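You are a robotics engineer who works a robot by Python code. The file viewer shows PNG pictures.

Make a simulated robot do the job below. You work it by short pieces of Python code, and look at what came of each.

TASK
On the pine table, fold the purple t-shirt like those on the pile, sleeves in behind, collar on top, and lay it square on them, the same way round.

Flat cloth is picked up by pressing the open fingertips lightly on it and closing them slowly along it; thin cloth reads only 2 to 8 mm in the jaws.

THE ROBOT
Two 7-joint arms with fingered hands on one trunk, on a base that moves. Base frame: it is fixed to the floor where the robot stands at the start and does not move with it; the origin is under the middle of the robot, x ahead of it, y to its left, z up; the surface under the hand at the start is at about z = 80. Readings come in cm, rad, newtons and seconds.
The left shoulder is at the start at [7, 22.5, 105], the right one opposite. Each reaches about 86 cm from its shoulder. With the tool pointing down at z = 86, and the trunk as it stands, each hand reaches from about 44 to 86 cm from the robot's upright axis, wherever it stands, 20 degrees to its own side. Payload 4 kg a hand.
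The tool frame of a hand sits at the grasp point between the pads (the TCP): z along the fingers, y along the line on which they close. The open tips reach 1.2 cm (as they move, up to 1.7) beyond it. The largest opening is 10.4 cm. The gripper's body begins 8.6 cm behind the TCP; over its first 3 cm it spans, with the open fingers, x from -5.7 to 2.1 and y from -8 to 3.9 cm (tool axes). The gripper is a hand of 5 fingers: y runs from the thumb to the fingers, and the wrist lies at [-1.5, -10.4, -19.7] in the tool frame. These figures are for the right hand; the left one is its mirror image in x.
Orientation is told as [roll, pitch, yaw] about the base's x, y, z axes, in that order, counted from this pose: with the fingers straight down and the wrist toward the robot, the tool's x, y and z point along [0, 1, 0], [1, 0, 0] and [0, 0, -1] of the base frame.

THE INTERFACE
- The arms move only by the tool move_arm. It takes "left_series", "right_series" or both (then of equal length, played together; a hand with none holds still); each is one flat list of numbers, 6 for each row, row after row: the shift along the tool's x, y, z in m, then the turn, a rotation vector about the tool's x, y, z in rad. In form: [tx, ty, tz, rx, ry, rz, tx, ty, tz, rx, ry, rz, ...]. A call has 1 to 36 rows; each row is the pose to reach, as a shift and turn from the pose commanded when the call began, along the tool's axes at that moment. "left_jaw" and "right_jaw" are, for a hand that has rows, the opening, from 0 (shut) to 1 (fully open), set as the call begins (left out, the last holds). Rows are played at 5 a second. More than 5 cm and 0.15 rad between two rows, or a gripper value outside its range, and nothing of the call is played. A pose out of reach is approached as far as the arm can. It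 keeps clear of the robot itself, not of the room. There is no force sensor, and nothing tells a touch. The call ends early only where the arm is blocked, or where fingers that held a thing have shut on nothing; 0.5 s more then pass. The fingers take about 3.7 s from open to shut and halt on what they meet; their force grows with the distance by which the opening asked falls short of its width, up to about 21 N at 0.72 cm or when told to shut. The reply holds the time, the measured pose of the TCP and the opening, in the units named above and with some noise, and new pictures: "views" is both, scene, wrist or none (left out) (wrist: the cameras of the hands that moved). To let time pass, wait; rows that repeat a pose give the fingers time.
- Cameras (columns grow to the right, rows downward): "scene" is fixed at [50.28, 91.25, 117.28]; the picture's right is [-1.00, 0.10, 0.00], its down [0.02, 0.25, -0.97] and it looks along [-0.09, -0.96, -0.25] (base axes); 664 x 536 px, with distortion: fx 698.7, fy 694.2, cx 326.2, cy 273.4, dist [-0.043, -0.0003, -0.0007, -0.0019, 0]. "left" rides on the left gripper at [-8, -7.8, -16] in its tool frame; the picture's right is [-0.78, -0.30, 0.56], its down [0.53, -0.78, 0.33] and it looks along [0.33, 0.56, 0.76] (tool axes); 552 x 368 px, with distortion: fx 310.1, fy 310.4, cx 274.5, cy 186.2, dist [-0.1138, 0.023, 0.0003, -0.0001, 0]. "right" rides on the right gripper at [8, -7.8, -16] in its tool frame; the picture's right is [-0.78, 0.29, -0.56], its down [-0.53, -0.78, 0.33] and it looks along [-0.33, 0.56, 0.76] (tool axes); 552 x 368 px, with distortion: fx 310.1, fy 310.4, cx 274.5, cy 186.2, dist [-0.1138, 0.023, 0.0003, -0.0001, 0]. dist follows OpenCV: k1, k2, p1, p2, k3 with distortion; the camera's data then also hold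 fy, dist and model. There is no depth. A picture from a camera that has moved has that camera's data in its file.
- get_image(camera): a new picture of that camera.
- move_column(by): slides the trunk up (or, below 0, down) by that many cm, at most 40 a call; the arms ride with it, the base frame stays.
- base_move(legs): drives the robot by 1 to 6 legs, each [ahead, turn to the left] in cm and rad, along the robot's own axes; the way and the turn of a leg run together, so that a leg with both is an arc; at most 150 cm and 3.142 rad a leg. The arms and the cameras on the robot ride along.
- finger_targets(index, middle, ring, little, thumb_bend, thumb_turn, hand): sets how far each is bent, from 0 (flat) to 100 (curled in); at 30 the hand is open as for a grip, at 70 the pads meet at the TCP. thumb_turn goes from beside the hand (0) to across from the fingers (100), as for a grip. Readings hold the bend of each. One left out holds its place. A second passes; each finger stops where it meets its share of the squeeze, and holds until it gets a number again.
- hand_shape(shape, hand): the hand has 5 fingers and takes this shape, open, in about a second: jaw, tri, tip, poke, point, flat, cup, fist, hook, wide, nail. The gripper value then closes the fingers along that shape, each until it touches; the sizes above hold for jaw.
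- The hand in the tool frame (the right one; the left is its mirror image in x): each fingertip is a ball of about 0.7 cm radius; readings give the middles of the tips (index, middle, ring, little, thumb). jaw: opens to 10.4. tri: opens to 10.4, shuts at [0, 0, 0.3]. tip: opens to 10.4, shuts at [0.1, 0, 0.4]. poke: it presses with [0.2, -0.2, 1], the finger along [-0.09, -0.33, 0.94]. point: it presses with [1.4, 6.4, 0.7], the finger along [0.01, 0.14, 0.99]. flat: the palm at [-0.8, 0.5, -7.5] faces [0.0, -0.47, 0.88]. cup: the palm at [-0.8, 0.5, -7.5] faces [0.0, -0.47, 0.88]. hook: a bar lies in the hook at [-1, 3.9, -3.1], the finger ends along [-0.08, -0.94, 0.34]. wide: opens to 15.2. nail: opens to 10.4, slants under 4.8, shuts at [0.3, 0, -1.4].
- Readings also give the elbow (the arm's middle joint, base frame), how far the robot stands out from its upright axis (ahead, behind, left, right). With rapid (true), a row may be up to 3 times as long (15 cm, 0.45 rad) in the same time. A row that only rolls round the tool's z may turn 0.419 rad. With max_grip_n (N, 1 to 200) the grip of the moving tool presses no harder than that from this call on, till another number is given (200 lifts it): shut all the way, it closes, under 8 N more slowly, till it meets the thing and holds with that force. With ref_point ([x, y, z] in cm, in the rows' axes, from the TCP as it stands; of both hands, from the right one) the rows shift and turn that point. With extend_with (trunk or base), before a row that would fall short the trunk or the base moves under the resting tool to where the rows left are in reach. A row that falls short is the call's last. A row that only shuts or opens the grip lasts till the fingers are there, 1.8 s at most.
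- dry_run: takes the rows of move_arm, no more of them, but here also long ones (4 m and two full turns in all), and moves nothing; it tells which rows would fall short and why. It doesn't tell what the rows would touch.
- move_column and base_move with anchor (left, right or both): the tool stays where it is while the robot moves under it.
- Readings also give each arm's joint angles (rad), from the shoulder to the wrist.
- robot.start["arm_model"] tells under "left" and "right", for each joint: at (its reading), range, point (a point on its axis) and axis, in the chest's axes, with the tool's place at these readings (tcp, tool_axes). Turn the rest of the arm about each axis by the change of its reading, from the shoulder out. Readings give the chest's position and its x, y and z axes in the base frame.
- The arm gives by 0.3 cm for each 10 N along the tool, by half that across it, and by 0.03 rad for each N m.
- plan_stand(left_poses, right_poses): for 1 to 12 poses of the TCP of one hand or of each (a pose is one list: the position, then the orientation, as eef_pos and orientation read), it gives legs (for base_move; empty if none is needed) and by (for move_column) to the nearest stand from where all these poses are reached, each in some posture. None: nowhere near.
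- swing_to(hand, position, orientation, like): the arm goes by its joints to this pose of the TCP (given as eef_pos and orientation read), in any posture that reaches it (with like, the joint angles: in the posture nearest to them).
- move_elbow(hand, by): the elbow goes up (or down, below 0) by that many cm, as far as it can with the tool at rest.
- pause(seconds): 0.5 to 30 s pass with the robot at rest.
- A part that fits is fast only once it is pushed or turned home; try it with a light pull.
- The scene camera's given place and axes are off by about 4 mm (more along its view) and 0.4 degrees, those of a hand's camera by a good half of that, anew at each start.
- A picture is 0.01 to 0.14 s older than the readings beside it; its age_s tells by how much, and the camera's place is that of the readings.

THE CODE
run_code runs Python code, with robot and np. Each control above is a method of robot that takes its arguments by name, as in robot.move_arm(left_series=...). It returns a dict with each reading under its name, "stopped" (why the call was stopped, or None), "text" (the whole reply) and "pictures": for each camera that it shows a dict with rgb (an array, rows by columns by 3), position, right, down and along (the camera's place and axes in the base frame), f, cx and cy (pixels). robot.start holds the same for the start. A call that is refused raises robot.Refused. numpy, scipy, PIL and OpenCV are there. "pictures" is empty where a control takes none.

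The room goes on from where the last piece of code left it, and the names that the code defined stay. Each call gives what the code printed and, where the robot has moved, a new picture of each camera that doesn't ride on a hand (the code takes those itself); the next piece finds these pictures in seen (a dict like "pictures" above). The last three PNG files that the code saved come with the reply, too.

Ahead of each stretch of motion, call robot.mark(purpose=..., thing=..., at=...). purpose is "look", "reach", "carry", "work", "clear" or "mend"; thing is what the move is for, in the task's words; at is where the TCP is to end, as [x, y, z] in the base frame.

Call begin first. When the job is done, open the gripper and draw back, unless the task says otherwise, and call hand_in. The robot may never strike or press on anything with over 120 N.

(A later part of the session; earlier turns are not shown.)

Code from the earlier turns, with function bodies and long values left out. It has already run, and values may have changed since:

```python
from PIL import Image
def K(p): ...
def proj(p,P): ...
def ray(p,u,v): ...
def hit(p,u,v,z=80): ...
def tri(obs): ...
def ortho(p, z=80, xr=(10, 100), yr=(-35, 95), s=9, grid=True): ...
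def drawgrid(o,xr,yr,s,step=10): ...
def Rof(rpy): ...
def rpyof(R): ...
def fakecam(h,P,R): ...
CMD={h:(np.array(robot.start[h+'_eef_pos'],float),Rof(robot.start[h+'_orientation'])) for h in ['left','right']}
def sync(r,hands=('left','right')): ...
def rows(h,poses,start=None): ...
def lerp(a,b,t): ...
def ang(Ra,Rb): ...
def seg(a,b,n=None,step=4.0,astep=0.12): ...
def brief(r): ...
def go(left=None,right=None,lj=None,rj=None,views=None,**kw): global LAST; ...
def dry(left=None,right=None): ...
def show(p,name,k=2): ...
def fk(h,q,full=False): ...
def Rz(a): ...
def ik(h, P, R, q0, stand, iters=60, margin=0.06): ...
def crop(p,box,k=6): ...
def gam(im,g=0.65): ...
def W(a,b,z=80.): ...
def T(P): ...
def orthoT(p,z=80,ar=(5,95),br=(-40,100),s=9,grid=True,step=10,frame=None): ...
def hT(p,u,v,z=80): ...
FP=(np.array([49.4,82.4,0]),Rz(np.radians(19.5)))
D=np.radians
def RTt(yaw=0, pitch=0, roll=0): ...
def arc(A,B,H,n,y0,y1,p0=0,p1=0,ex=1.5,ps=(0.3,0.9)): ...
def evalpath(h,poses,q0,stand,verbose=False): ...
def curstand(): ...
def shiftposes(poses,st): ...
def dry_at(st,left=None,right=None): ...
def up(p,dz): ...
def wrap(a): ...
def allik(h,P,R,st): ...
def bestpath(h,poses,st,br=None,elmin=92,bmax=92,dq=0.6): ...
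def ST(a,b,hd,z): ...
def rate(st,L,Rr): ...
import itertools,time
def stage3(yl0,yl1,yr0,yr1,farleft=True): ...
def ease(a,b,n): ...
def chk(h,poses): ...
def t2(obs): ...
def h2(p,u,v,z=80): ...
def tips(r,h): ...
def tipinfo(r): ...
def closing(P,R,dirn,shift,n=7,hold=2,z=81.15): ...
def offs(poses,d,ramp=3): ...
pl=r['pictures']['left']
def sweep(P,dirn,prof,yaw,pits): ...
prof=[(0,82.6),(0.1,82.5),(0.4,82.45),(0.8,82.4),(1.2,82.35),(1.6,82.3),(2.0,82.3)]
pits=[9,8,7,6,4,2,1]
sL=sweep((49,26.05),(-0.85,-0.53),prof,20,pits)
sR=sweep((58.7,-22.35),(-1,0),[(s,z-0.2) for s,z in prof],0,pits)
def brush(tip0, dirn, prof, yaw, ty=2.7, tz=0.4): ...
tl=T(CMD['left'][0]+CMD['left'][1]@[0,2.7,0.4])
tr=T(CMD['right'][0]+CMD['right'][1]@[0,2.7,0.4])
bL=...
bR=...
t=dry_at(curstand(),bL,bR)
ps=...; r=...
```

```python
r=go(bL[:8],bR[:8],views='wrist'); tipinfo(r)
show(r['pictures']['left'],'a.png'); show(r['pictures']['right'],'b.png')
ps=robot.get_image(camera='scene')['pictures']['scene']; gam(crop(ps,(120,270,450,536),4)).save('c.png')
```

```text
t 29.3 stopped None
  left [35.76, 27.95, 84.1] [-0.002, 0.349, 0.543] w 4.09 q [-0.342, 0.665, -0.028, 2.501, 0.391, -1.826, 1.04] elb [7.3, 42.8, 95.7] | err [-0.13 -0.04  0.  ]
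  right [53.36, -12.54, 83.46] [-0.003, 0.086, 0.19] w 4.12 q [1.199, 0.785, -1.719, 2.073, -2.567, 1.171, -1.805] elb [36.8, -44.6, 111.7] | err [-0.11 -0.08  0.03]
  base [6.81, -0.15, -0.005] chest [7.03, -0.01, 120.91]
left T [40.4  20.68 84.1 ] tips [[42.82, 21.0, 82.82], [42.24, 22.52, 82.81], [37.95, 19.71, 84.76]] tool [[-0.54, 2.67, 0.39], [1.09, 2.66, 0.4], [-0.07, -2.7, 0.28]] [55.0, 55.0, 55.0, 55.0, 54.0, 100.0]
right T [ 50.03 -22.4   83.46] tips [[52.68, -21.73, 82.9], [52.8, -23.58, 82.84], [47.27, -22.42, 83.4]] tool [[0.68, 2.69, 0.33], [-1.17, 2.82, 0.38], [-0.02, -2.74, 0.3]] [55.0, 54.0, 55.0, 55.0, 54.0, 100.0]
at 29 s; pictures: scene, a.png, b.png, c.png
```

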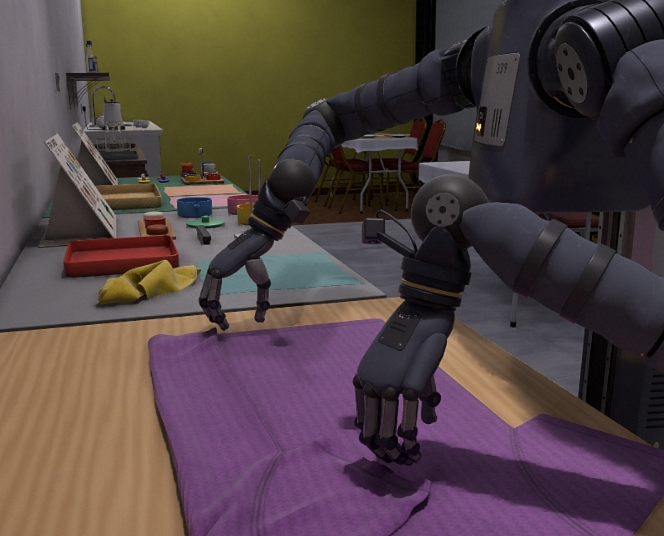

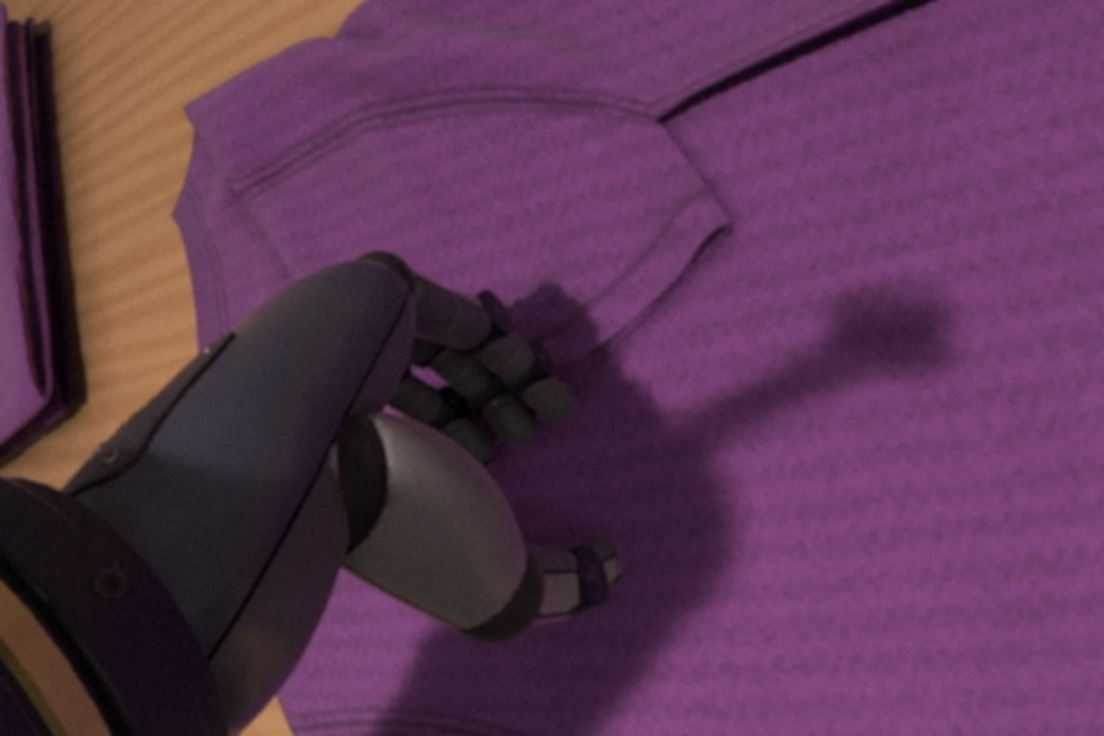

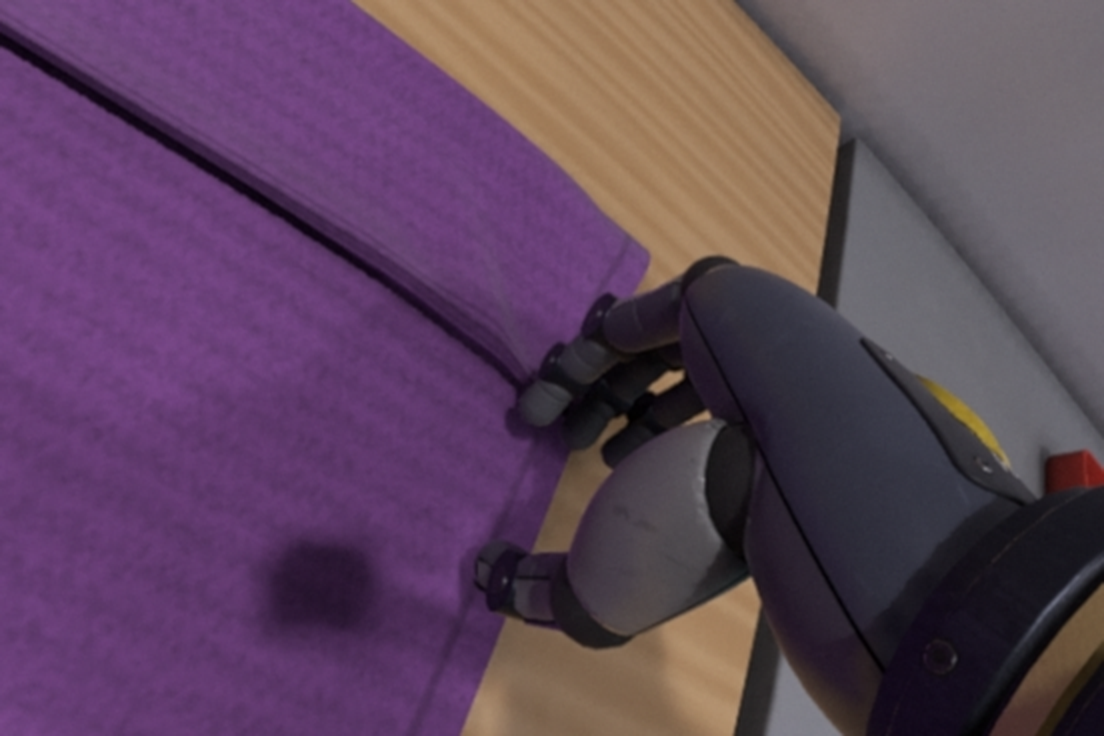

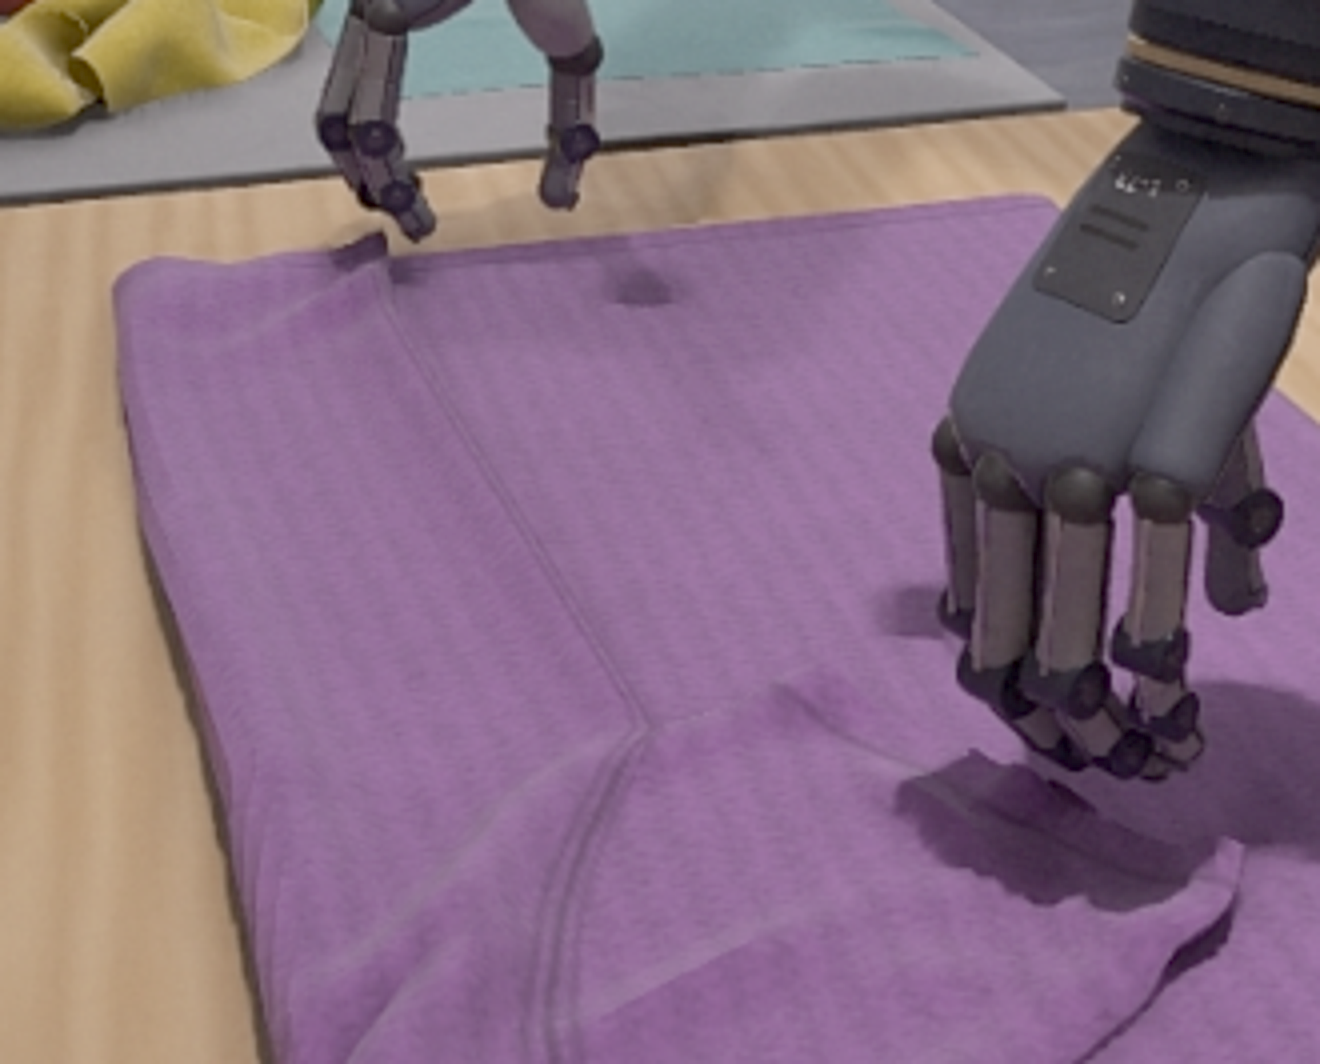

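```python
def stage2():
    L=[(W(18.2,24.7,88),RTt(32,1.2)),(W(18.2,24.7,81.2),RTt(32,1.2))]+arc((19.8,25.7,81.4),(52.3,26,82.8),15,12,32,-20,1.2,1.2)+[(W(60,21.5,82.8),RTt(-20,15))]
    Rr=[(W(29,-22.5,88),RTt(0,1.2)),(W(29,-22.5,81.2),RTt(0,1.2))]+arc((31,-22.5,81.4),(42.6,-22.8,82.5),5.5,12,0,0,1.2,-8)+[(W(51,-22.8,82.3),RTt(0,4))]
    return L,Rr
L2,R2=stage2()
for st in [(-22,4.5,-11.2,126),(-24,4.8,-11.2,126),(-26,5.2,-11.2,124),(-22,1.5,0,126),(-24,1.5,0,124)]:
    print(st,dry_at(ST(*st),L2,R2))
```

```text
(-22, 4.5, -11.2, 126) every row is in reach
(-24, 4.8, -11.2, 126) left hand would fall short: row 15 (row 15: the arm is stretched; short by 1.1 cm and 0.035 rad; the last pose is in reach with the trunk moved by -5.0 cm; with extend_with the robot looks for a place from which the rows are in reach)
right hand would fall short: row 15 (row 15: joint 7 at its end (1 is at the shoulder); short by 2.9 cm and 0.07 rad; the last pose is in reach with the trunk moved by -5.0 cm; with extend_with the robot looks for a place from which the rows are in reach)
(-26, 5.2, -11.2, 124) left hand would fall short: row 15 (row 15: the arm is stretched; short by 3.1 cm and 0.087 rad; the last pose is in reach with the trunk moved by -5.0 cm; with extend_with the robot looks for a place from which the rows are in reach)
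right hand would fall short: row 15 (row 15: joint 7 at its end (1 is at the shoulder); short by 5.2 cm and 0.122 rad; the last pose is in reach with the trunk moved by -10.0 cm; with extend_with the robot looks for a place from which the rows are in reach)
(-22, 1.5, 0, 126) left hand would fall short: row 15 (row 15: the arm is stretched; short by 5.5 cm and 0.157 rad; the last pose is in reach with the trunk moved by -10.0 cm; with extend_with the robot looks for a place from which the rows are in reach)
(-24, 1.5, 0, 124) left hand would fall short: row 15 (row 15: the arm is stretched; short by 7.9 cm and 0.209 rad; the last pose is in reach with the trunk moved by -15.0 cm; with extend_with the robot looks for a place from which the rows are in reach)
at 29 s; pictures: scene
```

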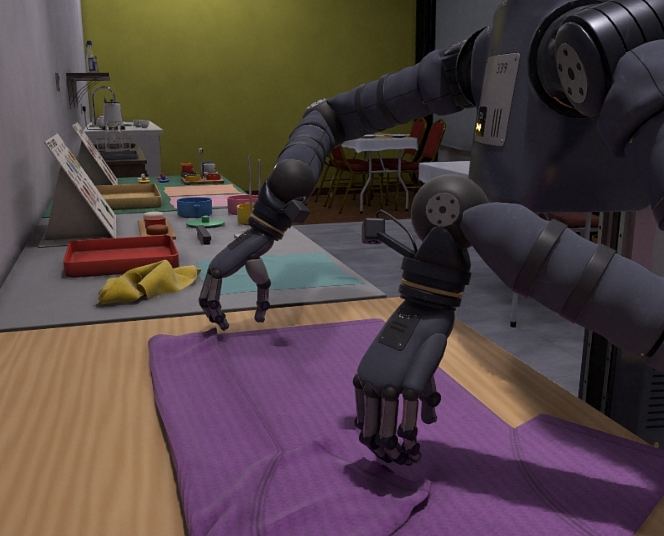

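```python
PC=T(FP[0]); PH=8.6
def PW(x,y,z): return FP[0]+FP[1]@np.array([x,y,z],float)
print(PC)
def r1(st,L,Rr):
    v=rate(st,L,Rr); return [float(x) for x in v]
aL=[(W(60,-22,81.3),RTt(-90))]+arc((60,-19.7,81.2),(60,37,83),25,8,-90,-90)+[(W(60,44,83),RTt(-90,-5))]
aR=[(W(41,-22,81.3),RTt(90))]+arc((41,-19.7,81.2),(41,37,83),25,8,90,90)+[(W(41,44,83),RTt(90,5))]
t0=time.time()
for a0,b0,z in itertools.product((0,8),(15,22,30),(118,128)):
    A=[(hd,r1(ST(a0,b0,hd,z),aL[:5],aR[:5])) for hd in (-15,-30,-45,-60)]
    B=[(hd,r1(ST(a0,b0,hd,z),aL[4:],aR[4:])) for hd in (15,0,-15,-30)]
    f=lambda X:[(h,v) for h,v in X if min(v[0],max(v[1:]))>0.05]
    print(a0,b0,z,'first',f(A),'| second',f(B))
print(time.time()-t0)
```

```text
[64.09022491 71.57208304  0.        ]
0 15 118 first [(-45, [0.4, 0.12, 0.12])] | second [(0, [0.37, 0.09, 0.18])]
0 15 128 first [] | second [(0, [0.15, 0.12, 0.12])]
0 22 118 first [] | second [(0, [0.21, 0.17, 0.4]), (-15, [0.45, 0.08, 0.08])]
0 22 128 first [] | second [(0, [0.24, 0.3, 0.36])]
0 30 118 first [] | second [(-15, [0.36, 0.32, 0.32])]
0 30 128 first [] | second [(-15, [0.4, 0.28, 0.28])]
8 15 118 first [(-30, [0.37, 0.45, 0.45]), (-45, [0.38, 0.34, 0.34])] | second [(0, [0.45, -0.13, 0.2])]
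8 15 128 first [(-30, [0.12, 0.45, 0.45]), (-45, [0.34, 0.31, 0.31])] | second [(0, [0.45, 0.11, 0.15])]
8 22 118 first [(-45, [0.41, 0.32, 0.32])] | second [(0, [0.45, -0.07, 0.18]), (-15, [0.45, 0.07, 0.15])]
8 22 128 first [(-45, [0.16, 0.08, 0.08])] | second [(0, [0.45, 0.13, 0.13]), (-15, [0.45, 0.15, 0.15])]
8 30 118 first [] | second [(0, [0.28, 0.04, 0.15]), (-15, [0.45, 0.17, 0.36]), (-30, [0.45, 0.14, 0.14])]
8 30 128 first [] | second [(0, [0.29, 0.15, 0.15]), (-15, [0.45, 0.35, 0.37]), (-30, [0.45, 0.14, 0.14])]
1.195986032485962
at 29 s; pictures: none, as the robot has not moved
```

```python
robot.mark(purpose='reach',thing='near sleeve and near hem corner of the purple t-shirt',at=[float(x) for x in W(18.2,24.7,81.4)])
r=robot.move_column(by=5); LAST=r; sync(r); brief(r)
pL5=robot.get_image(camera='left')['pictures']['left']; pR5=robot.get_image(camera='right')['pictures']['right']
r=robot.base_move(legs=[[-29.5,0]]); LAST=r; sync(r); brief(r); print(T(r['chest position']))
pL6=robot.get_image(camera='left')['pictures']['left']; pR6=robot.get_image(camera='right')['pictures']['right']
pS6=robot.get_image(camera='scene')['pictures']['scene']
Image.fromarray(orthoT(pL5,z=80.5,ar=(25,75),br=(-10,60),s=14,step=5)).save('a.png')
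Image.fromarray(orthoT(pL6,z=80.2,ar=(5,55),br=(-10,60),s=14,step=5)).save('b.png')
Image.fromarray(orthoT(pR6,z=80.2,ar=(10,70),br=(-35,25),s=14,step=5)).save('c.png')
```

```text
t 30.5 stopped None
  left [35.78, 27.94, 89.07] [0.0, 0.349, 0.543] w 4.09 q [-0.344, 0.665, -0.03, 2.499, 0.389, -1.822, 1.04] elb [7.3, 42.8, 100.8] | err [0. 0. 0.]
  right [53.37, -12.52, 88.44] [-0.003, 0.086, 0.19] w 4.12 q [1.201, 0.784, -1.723, 2.072, -2.569, 1.169, -1.803] elb [36.8, -44.5, 116.7] | err [0. 0. 0.]
  base [6.81, -0.15, -0.005] chest [7.04, -0.02, 125.96]
t 32.4 stopped None
  left [5.87, 28.21, 89.21] [-0.003, 0.346, 0.55] w 4.09 q [-0.344, 0.665, -0.028, 2.501, 0.389, -1.822, 1.04] elb [-22.5, 42.8, 100.8] | err [0. 0. 0.]
  right [23.81, -12.12, 88.64] [-0.003, 0.08, 0.199] w 4.12 q [1.201, 0.785, -1.721, 2.072, -2.571, 1.169, -1.801] elb [7.8, -44.3, 116.7] | err [0. 0. 0.]
  base [-22.68, 0.1, 0.006] chest [-22.75, -0.02, 125.96]
[-22.34334262   4.28228215 125.96      ]
at 32 s; pictures: scene, a.png, b.png, c.png
```

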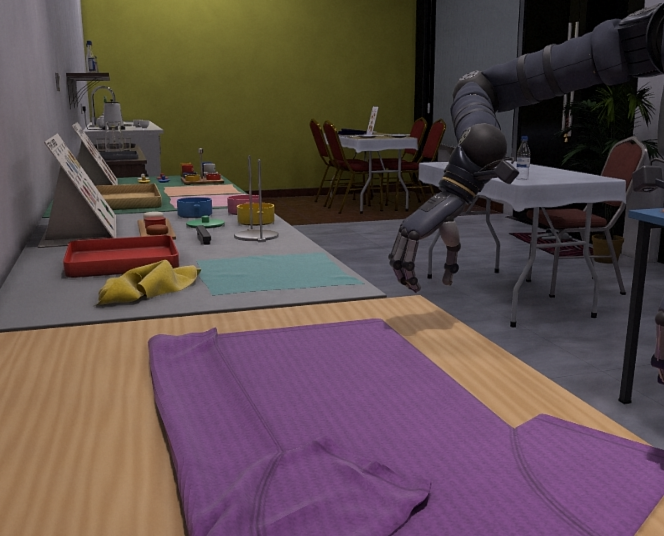

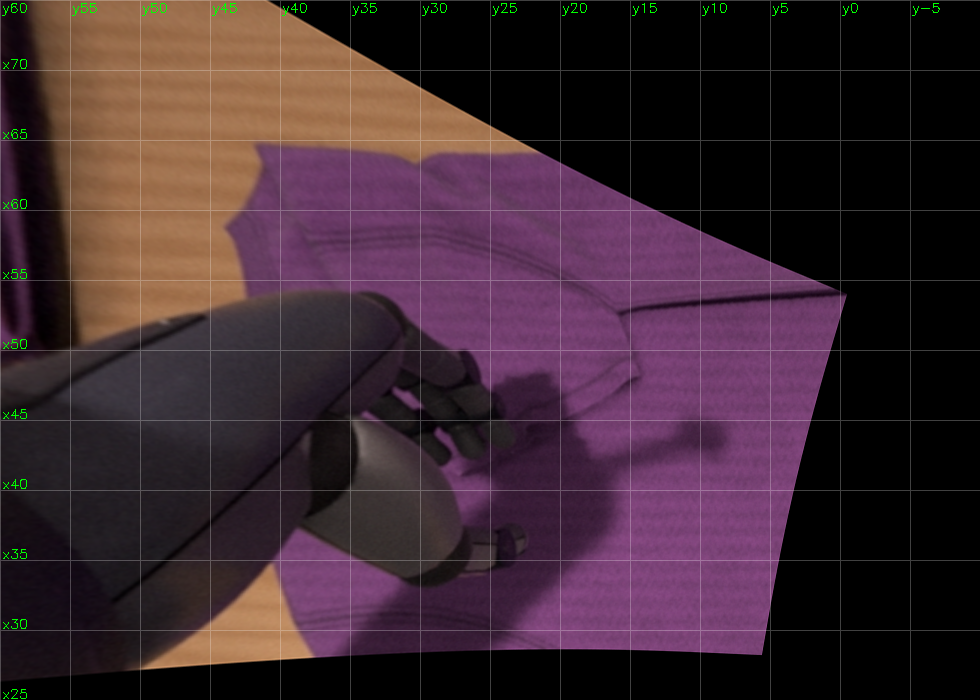

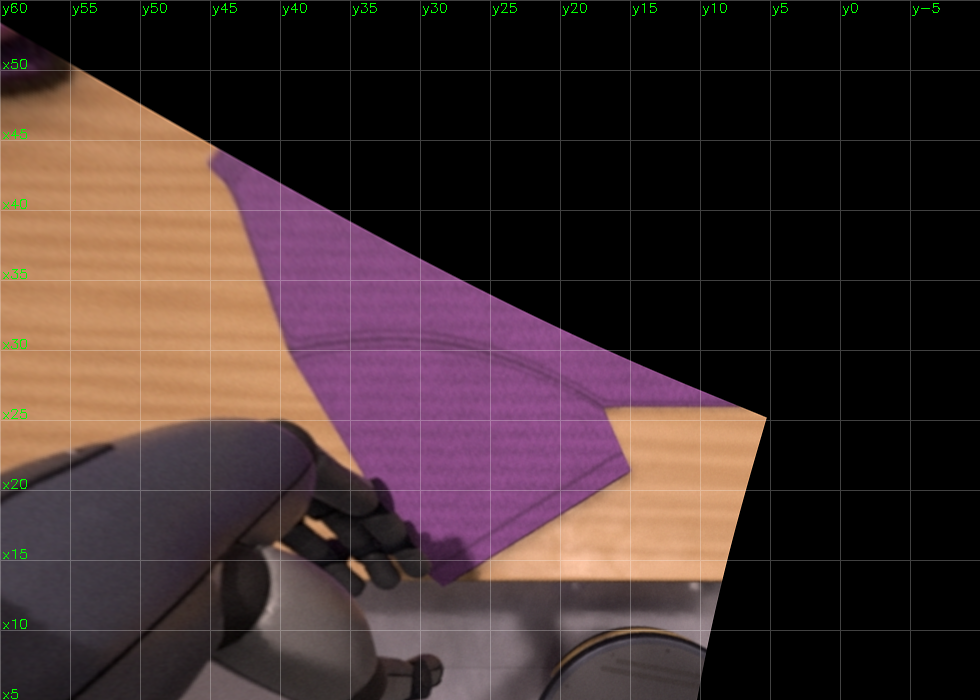

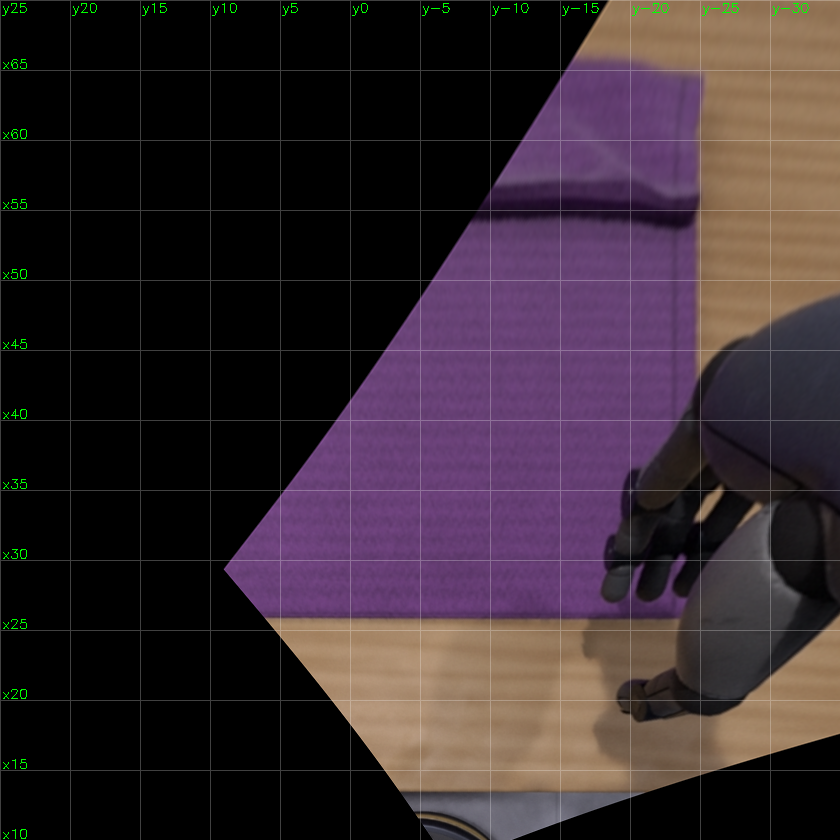

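```python
RL=RTt(32,1.2);RR=RTt(0,1.2)
def reach(h,P,R,n=7,zh=84.5):
    P=np.array(P,float)
    out=ease(CMD[h],(W(P[0],P[1],zh),R),n)
    return out+[(W(P[0],P[1],z),R) for z in (P[2]+1.7,P[2]+0.8,P[2]+0.3,P[2])]
gl=(19.06,25.0,81.12); gr=(29.15,-22,81.12)
dL=reach('left',gl,RL); dR=reach('right',gr,RR)
cL=closing(gl,RL,(np.cos(D(32)),np.sin(D(32))),1.9); cR=closing(gr,RR,(1,0),1.9)
fL=arc((20.67,26,81.4),(50.8,26.5,83.1),12.5,16,32,-25,1.2,-5); fR=arc((31.05,-22,81.4),(41.3,-22.3,82.5),5,16,0,0,1.2,-8)
print(chk('left',dL),chk('right',dR)); t=dry_at(curstand(),dL+fL,dR+fR); print(t)
if 'every row' in t:
    r=go(dL,dR,views='wrist'); tipinfo(r)
    show(r['pictures']['left'],'a.png'); show(r['pictures']['right'],'b.png')
```

```text
(np.float64(1.68), np.float64(0.069)) (np.float64(1.78), np.float64(0.017))
every row is in reach
t 35.0 stopped None
  left [14.23, 28.13, 81.32] [-0.003, -0.021, 0.75] w 4.12 q [-0.248, 0.52, -0.372, 2.197, -0.269, -1.555, 1.283] elb [-20.9, 38.3, 97.5] | err [ 0.24 -0.02  0.2 ]
  right [33.04, -16.03, 81.29] [-0.004, -0.017, 0.194] w 4.19 q [1.094, 0.74, -1.723, 1.677, -2.698, 0.826, -1.878] elb [7.6, -43.1, 114.0] | err [0.26 0.06 0.17]
  base [-22.67, 0.1, 0.006] chest [-22.5, -0.04, 126.03]
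left T [19.29 24.93 81.32] tips [[21.85, 25.89, 80.99], [20.98, 27.27, 80.97], [17.05, 23.44, 80.98]] tool [[-0.54, 2.67, 0.39], [1.09, 2.66, 0.4], [-0.07, -2.7, 0.28]] [55.0, 55.0, 55.0, 55.0, 54.0, 100.0]
right T [ 29.41 -21.99  81.29] tips [[32.2, -21.33, 80.88], [32.04, -23.08, 80.96], [26.68, -22.02, 80.94]] tool [[0.65, 2.78, 0.45], [-1.1, 2.62, 0.38], [-0.02, -2.74, 0.3]] [55.0, 55.0, 55.0, 55.0, 54.0, 100.0]
at 35 s; pictures: scene, a.png, b.png
```

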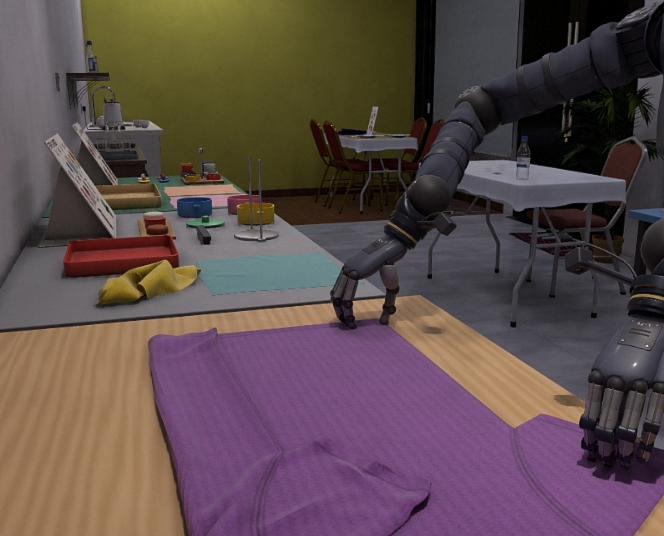

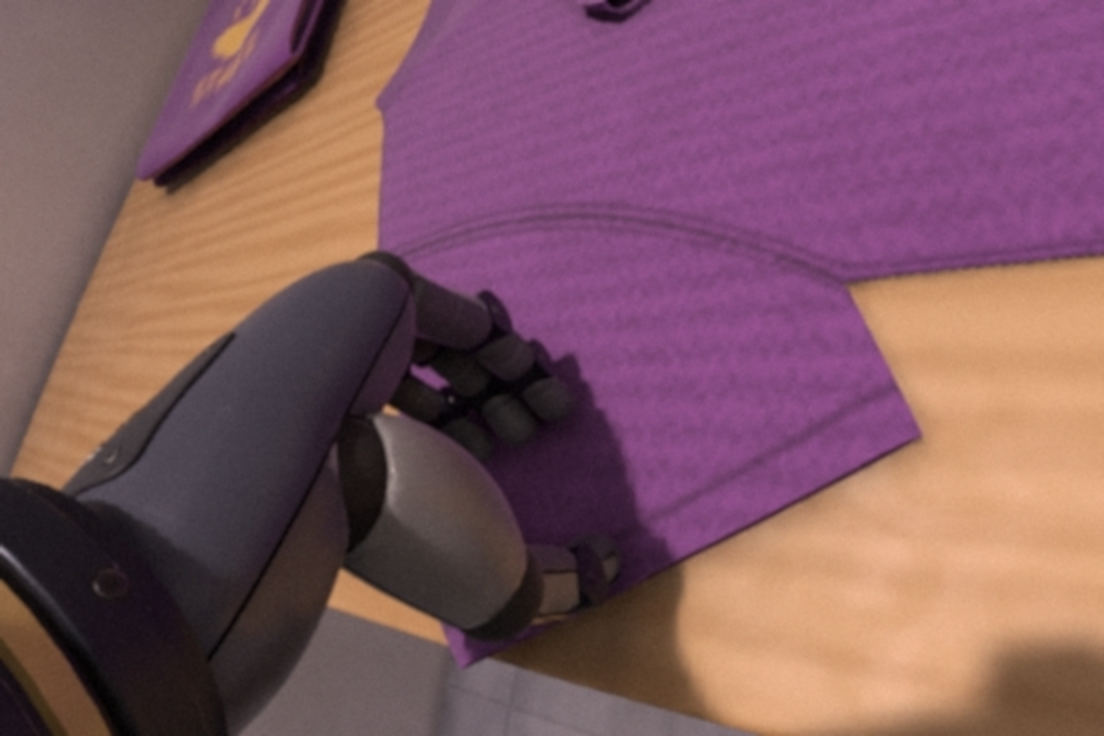

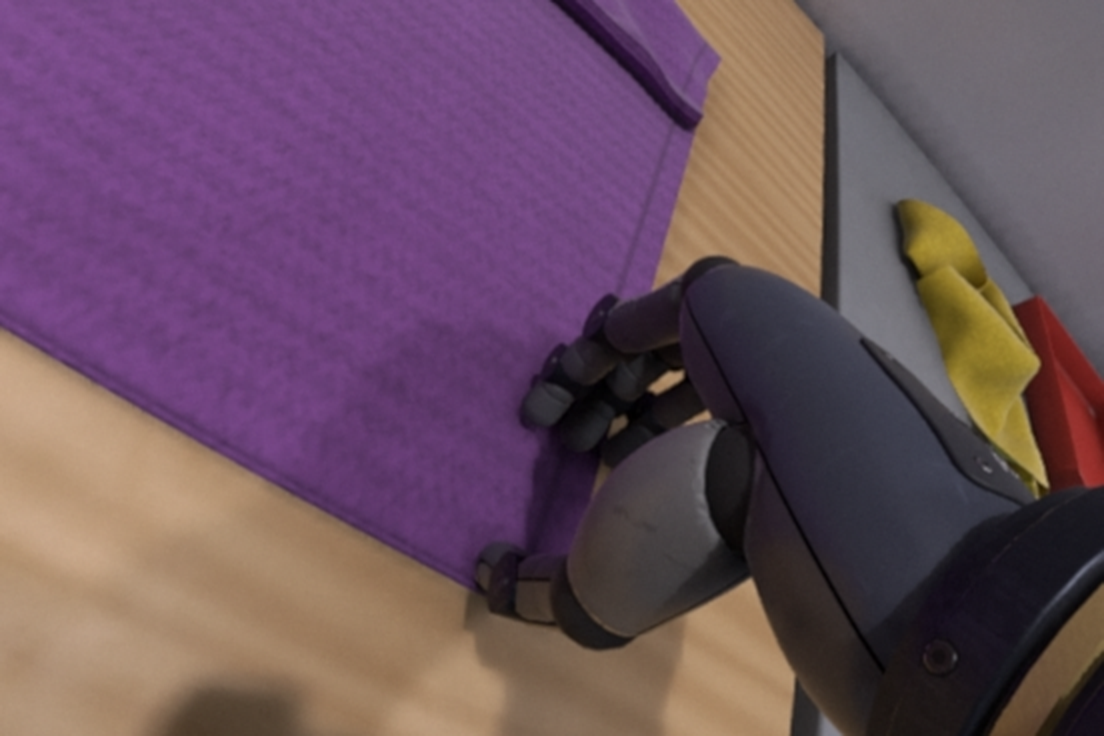

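```python
for h in CMD: CMD[h]=(CMD[h][0]+[0.25,0,0],CMD[h][1])
cL=closing((19.3,24.95,0),RL,(np.cos(D(32)),np.sin(D(32))),1.9,z=81.08); cR=closing((29.4,-22,0),RR,(1,0),1.9,z=81.08)
r=go(cL,cR,lj=0,rj=0); tipinfo(r)
fL=arc((20.9,25.95,81.4),(50.6,26.4,83.1),12.5,16,32,-25,1.2,-5); fR=arc((31.3,-22,81.4),(41.2,-22.3,82.5),5,16,0,0,1.2,-8)
robot.mark(purpose='work',thing='near side and sleeve of the purple t-shirt',at=[float(x) for x in fL[-1][0]])
r=go(fL[:6],fR[:6],views='wrist'); tipinfo(r)
show(r['pictures']['left'],'a.png'); show(r['pictures']['right'],'b.png')
ps=robot.get_image(camera='scene')['pictures']['scene']; gam(crop(ps,(320,270,650,536),4)).save('c.png')
```

```text
t 37.6 stopped None
  left [15.59, 29.37, 81.37] [-0.004, -0.023, 0.75] w 0.0 q [-0.218, 0.534, -0.34, 2.164, -0.225, -1.536, 1.262] elb [-20.0, 38.7, 97.5] | err [-0.04 -0.07  0.29]
  right [34.86, -15.62, 81.31] [-0.003, -0.019, 0.194] w 0.0 q [1.112, 0.7, -1.721, 1.606, -2.656, 0.799, -1.911] elb [8.5, -42.1, 114.0] | err [-0.04  0.06  0.23]
  base [-22.67, 0.1, 0.006] chest [-22.57, -0.07, 126.0]
left T [20.86 25.89 81.37] tips [[21.38, 25.64, 81.03], [20.54, 27.14, 80.96], [19.93, 25.38, 80.99]] tool [[-0.49, 0.3, 0.35], [1.23, 0.38, 0.41], [0.06, -1.07, 0.36]] [70.0, 71.0, 72.0, 72.0, 70.0, 100.0]
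right T [ 31.28 -21.93  81.31] tips [[31.53, -21.32, 80.95], [31.6, -22.97, 80.95], [30.0, -21.98, 80.93]] tool [[0.61, 0.25, 0.36], [-1.04, 0.31, 0.37], [-0.04, -1.28, 0.36]] [70.0, 71.0, 72.0, 72.0, 67.0, 100.0]
t 40.1 stopped None
  left [24.44, 31.33, 92.13] [0.002, -0.01, 0.41] w 0.0 q [0.108, 0.688, -0.232, 2.175, 0.236, -1.587, 0.871] elb [-10.9, 43.1, 100.5] | err [ 0.03  0.06 -0.12]
  right [37.87, -15.19, 85.53] [-0.002, -0.007, 0.192] w 0.0 q [1.216, 0.681, -1.709, 1.581, -2.491, 0.829, -2.019] elb [10.0, -41.6, 116.4] | err [ 0.12  0.03 -0.25]
  base [-22.67, 0.1, 0.006] chest [-22.35, -0.01, 125.95]
left T [29.92 26.14 92.13] tips [[30.45, 25.75, 91.7], [30.04, 27.26, 91.67], [28.92, 26.06, 91.76]] tool [[-0.5, 0.42, 0.43], [1.06, 0.35, 0.47], [0.14, -1.0, 0.36]] [69.0, 71.0, 72.0, 72.0, 70.0, 100.0]
right T [ 34.31 -22.08  85.53] tips [[34.59, -21.4, 85.2], [34.64, -23.3, 85.22], [33.0, -22.15, 85.23]] tool [[0.68, 0.27, 0.33], [-1.22, 0.32, 0.31], [-0.07, -1.32, 0.29]] [70.0, 71.0, 72.0, 72.0, 68.0, 100.0]
at 40 s; pictures: scene, a.png, b.png, c.png
```

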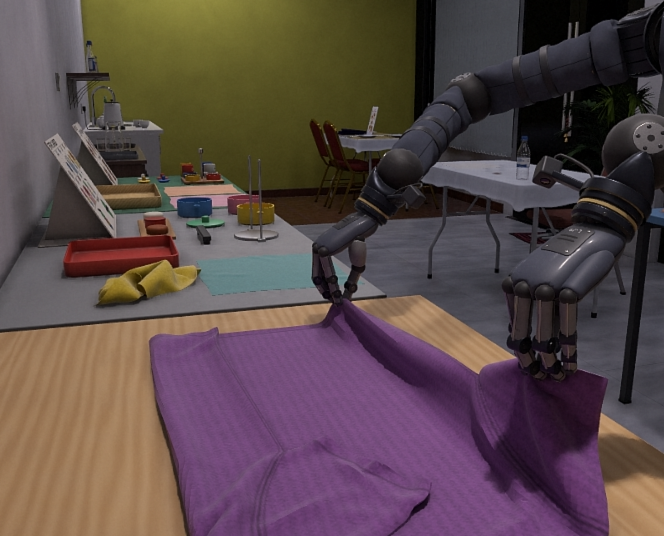

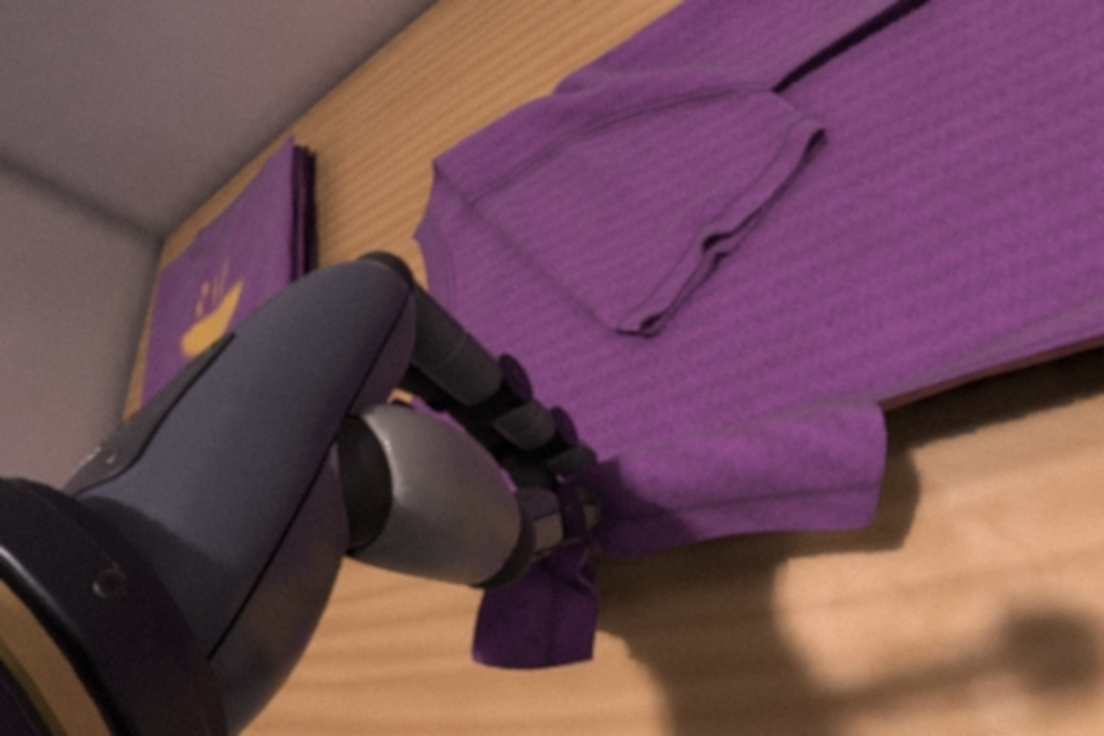

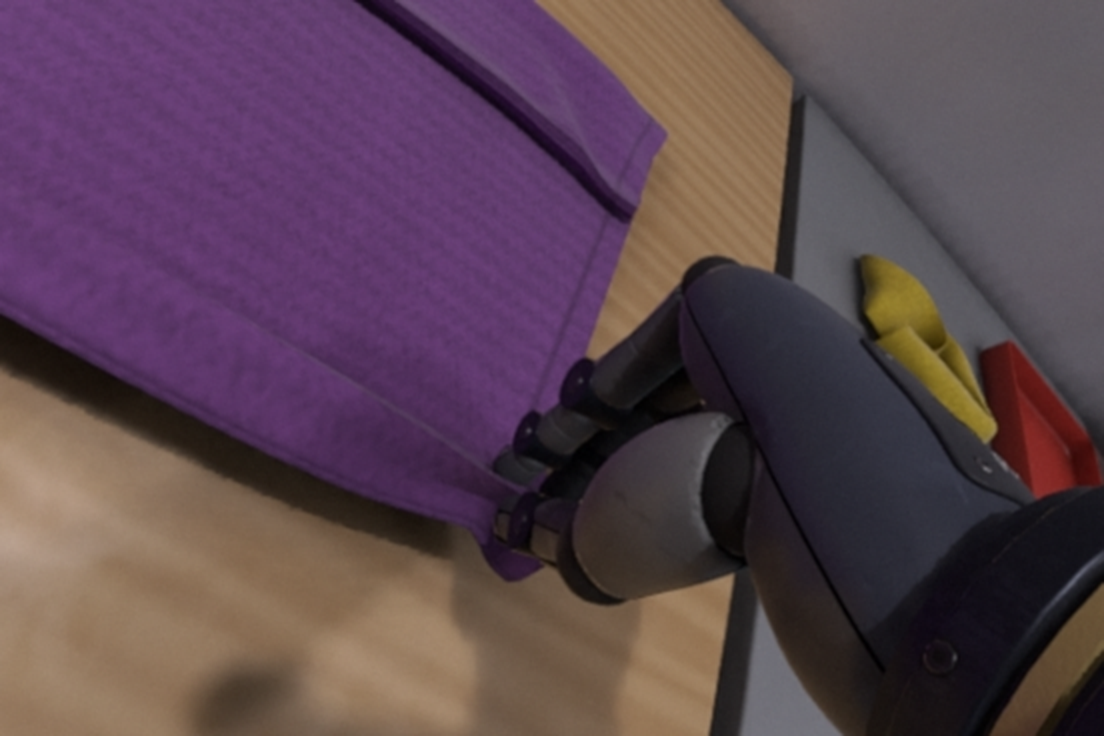

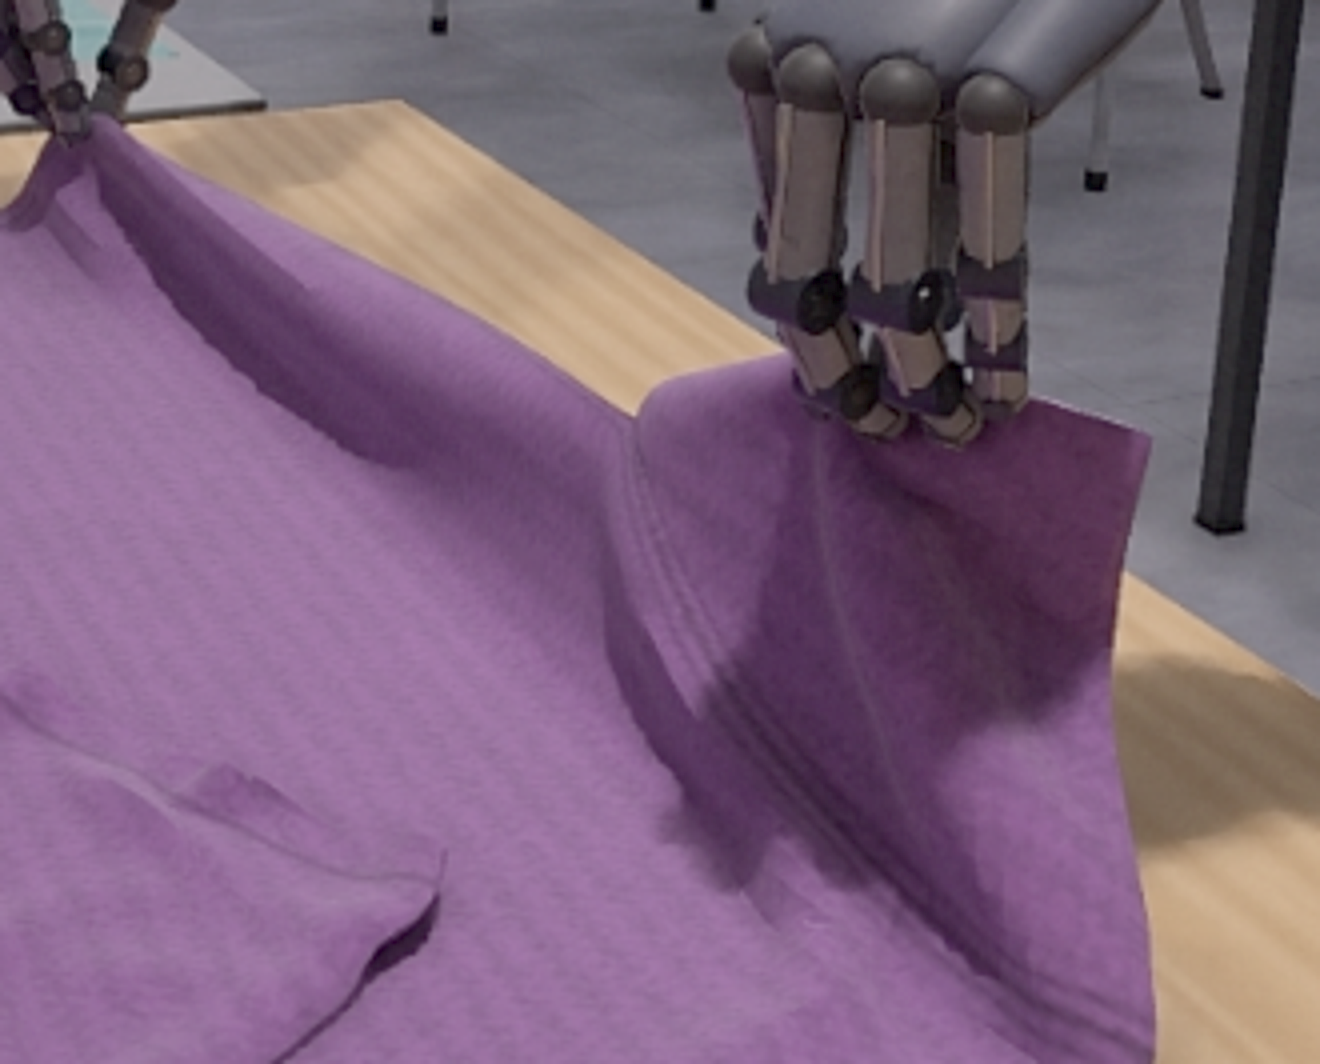

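```python
r=go(fL[6:14],fR[6:14],views='wrist'); tipinfo(r)
show(r['pictures']['left'],'a.png'); 
ps=robot.get_image(camera='scene')['pictures']['scene']; gam(crop(ps,(200,270,530,536),4)).save('b.png')
Image.fromarray(orthoT(ps,z=80.6,ar=(25,75),br=(-35,40),s=14,step=5)).save('c.png')
```

```text
t 42.6 stopped None
  left [43.45, 35.21, 86.09] [-0.002, 0.092, -0.161] w 0.0 q [0.698, 0.546, -0.408, 1.115, 0.726, -1.119, -0.098] elb [4.2, 39.11, 105.2] | err [ 0.04 -0.01 -0.14]
  right [44.29, -14.12, 83.34] [0.003, 0.138, 0.195] w 0.0 q [1.248, 0.431, -1.709, 1.084, -2.059, 0.773, -2.431] elb [14.0, -34.3, 115.9] | err [ 0.01  0.05 -0.31]
  base [-22.67, 0.1, 0.006] chest [-22.37, -0.02, 125.95]
left T [49.32 26.36 86.09] tips [[49.51, 25.76, 85.62], [49.98, 27.25, 85.59], [48.37, 26.68, 85.74]] tool [[-0.5, 0.42, 0.43], [1.06, 0.35, 0.47], [-0.03, -0.97, 0.44]] [69.0, 71.0, 72.0, 72.0, 70.0, 100.0]
right T [ 40.82 -22.24  83.34] tips [[41.04, -21.56, 82.98], [41.1, -23.46, 82.99], [39.47, -22.32, 83.23]] tool [[0.68, 0.27, 0.33], [-1.22, 0.32, 0.31], [-0.07, -1.32, 0.29]] [70.0, 71.0, 72.0, 72.0, 68.0, 100.0]
at 43 s; pictures: scene, a.png, b.png, c.png
```

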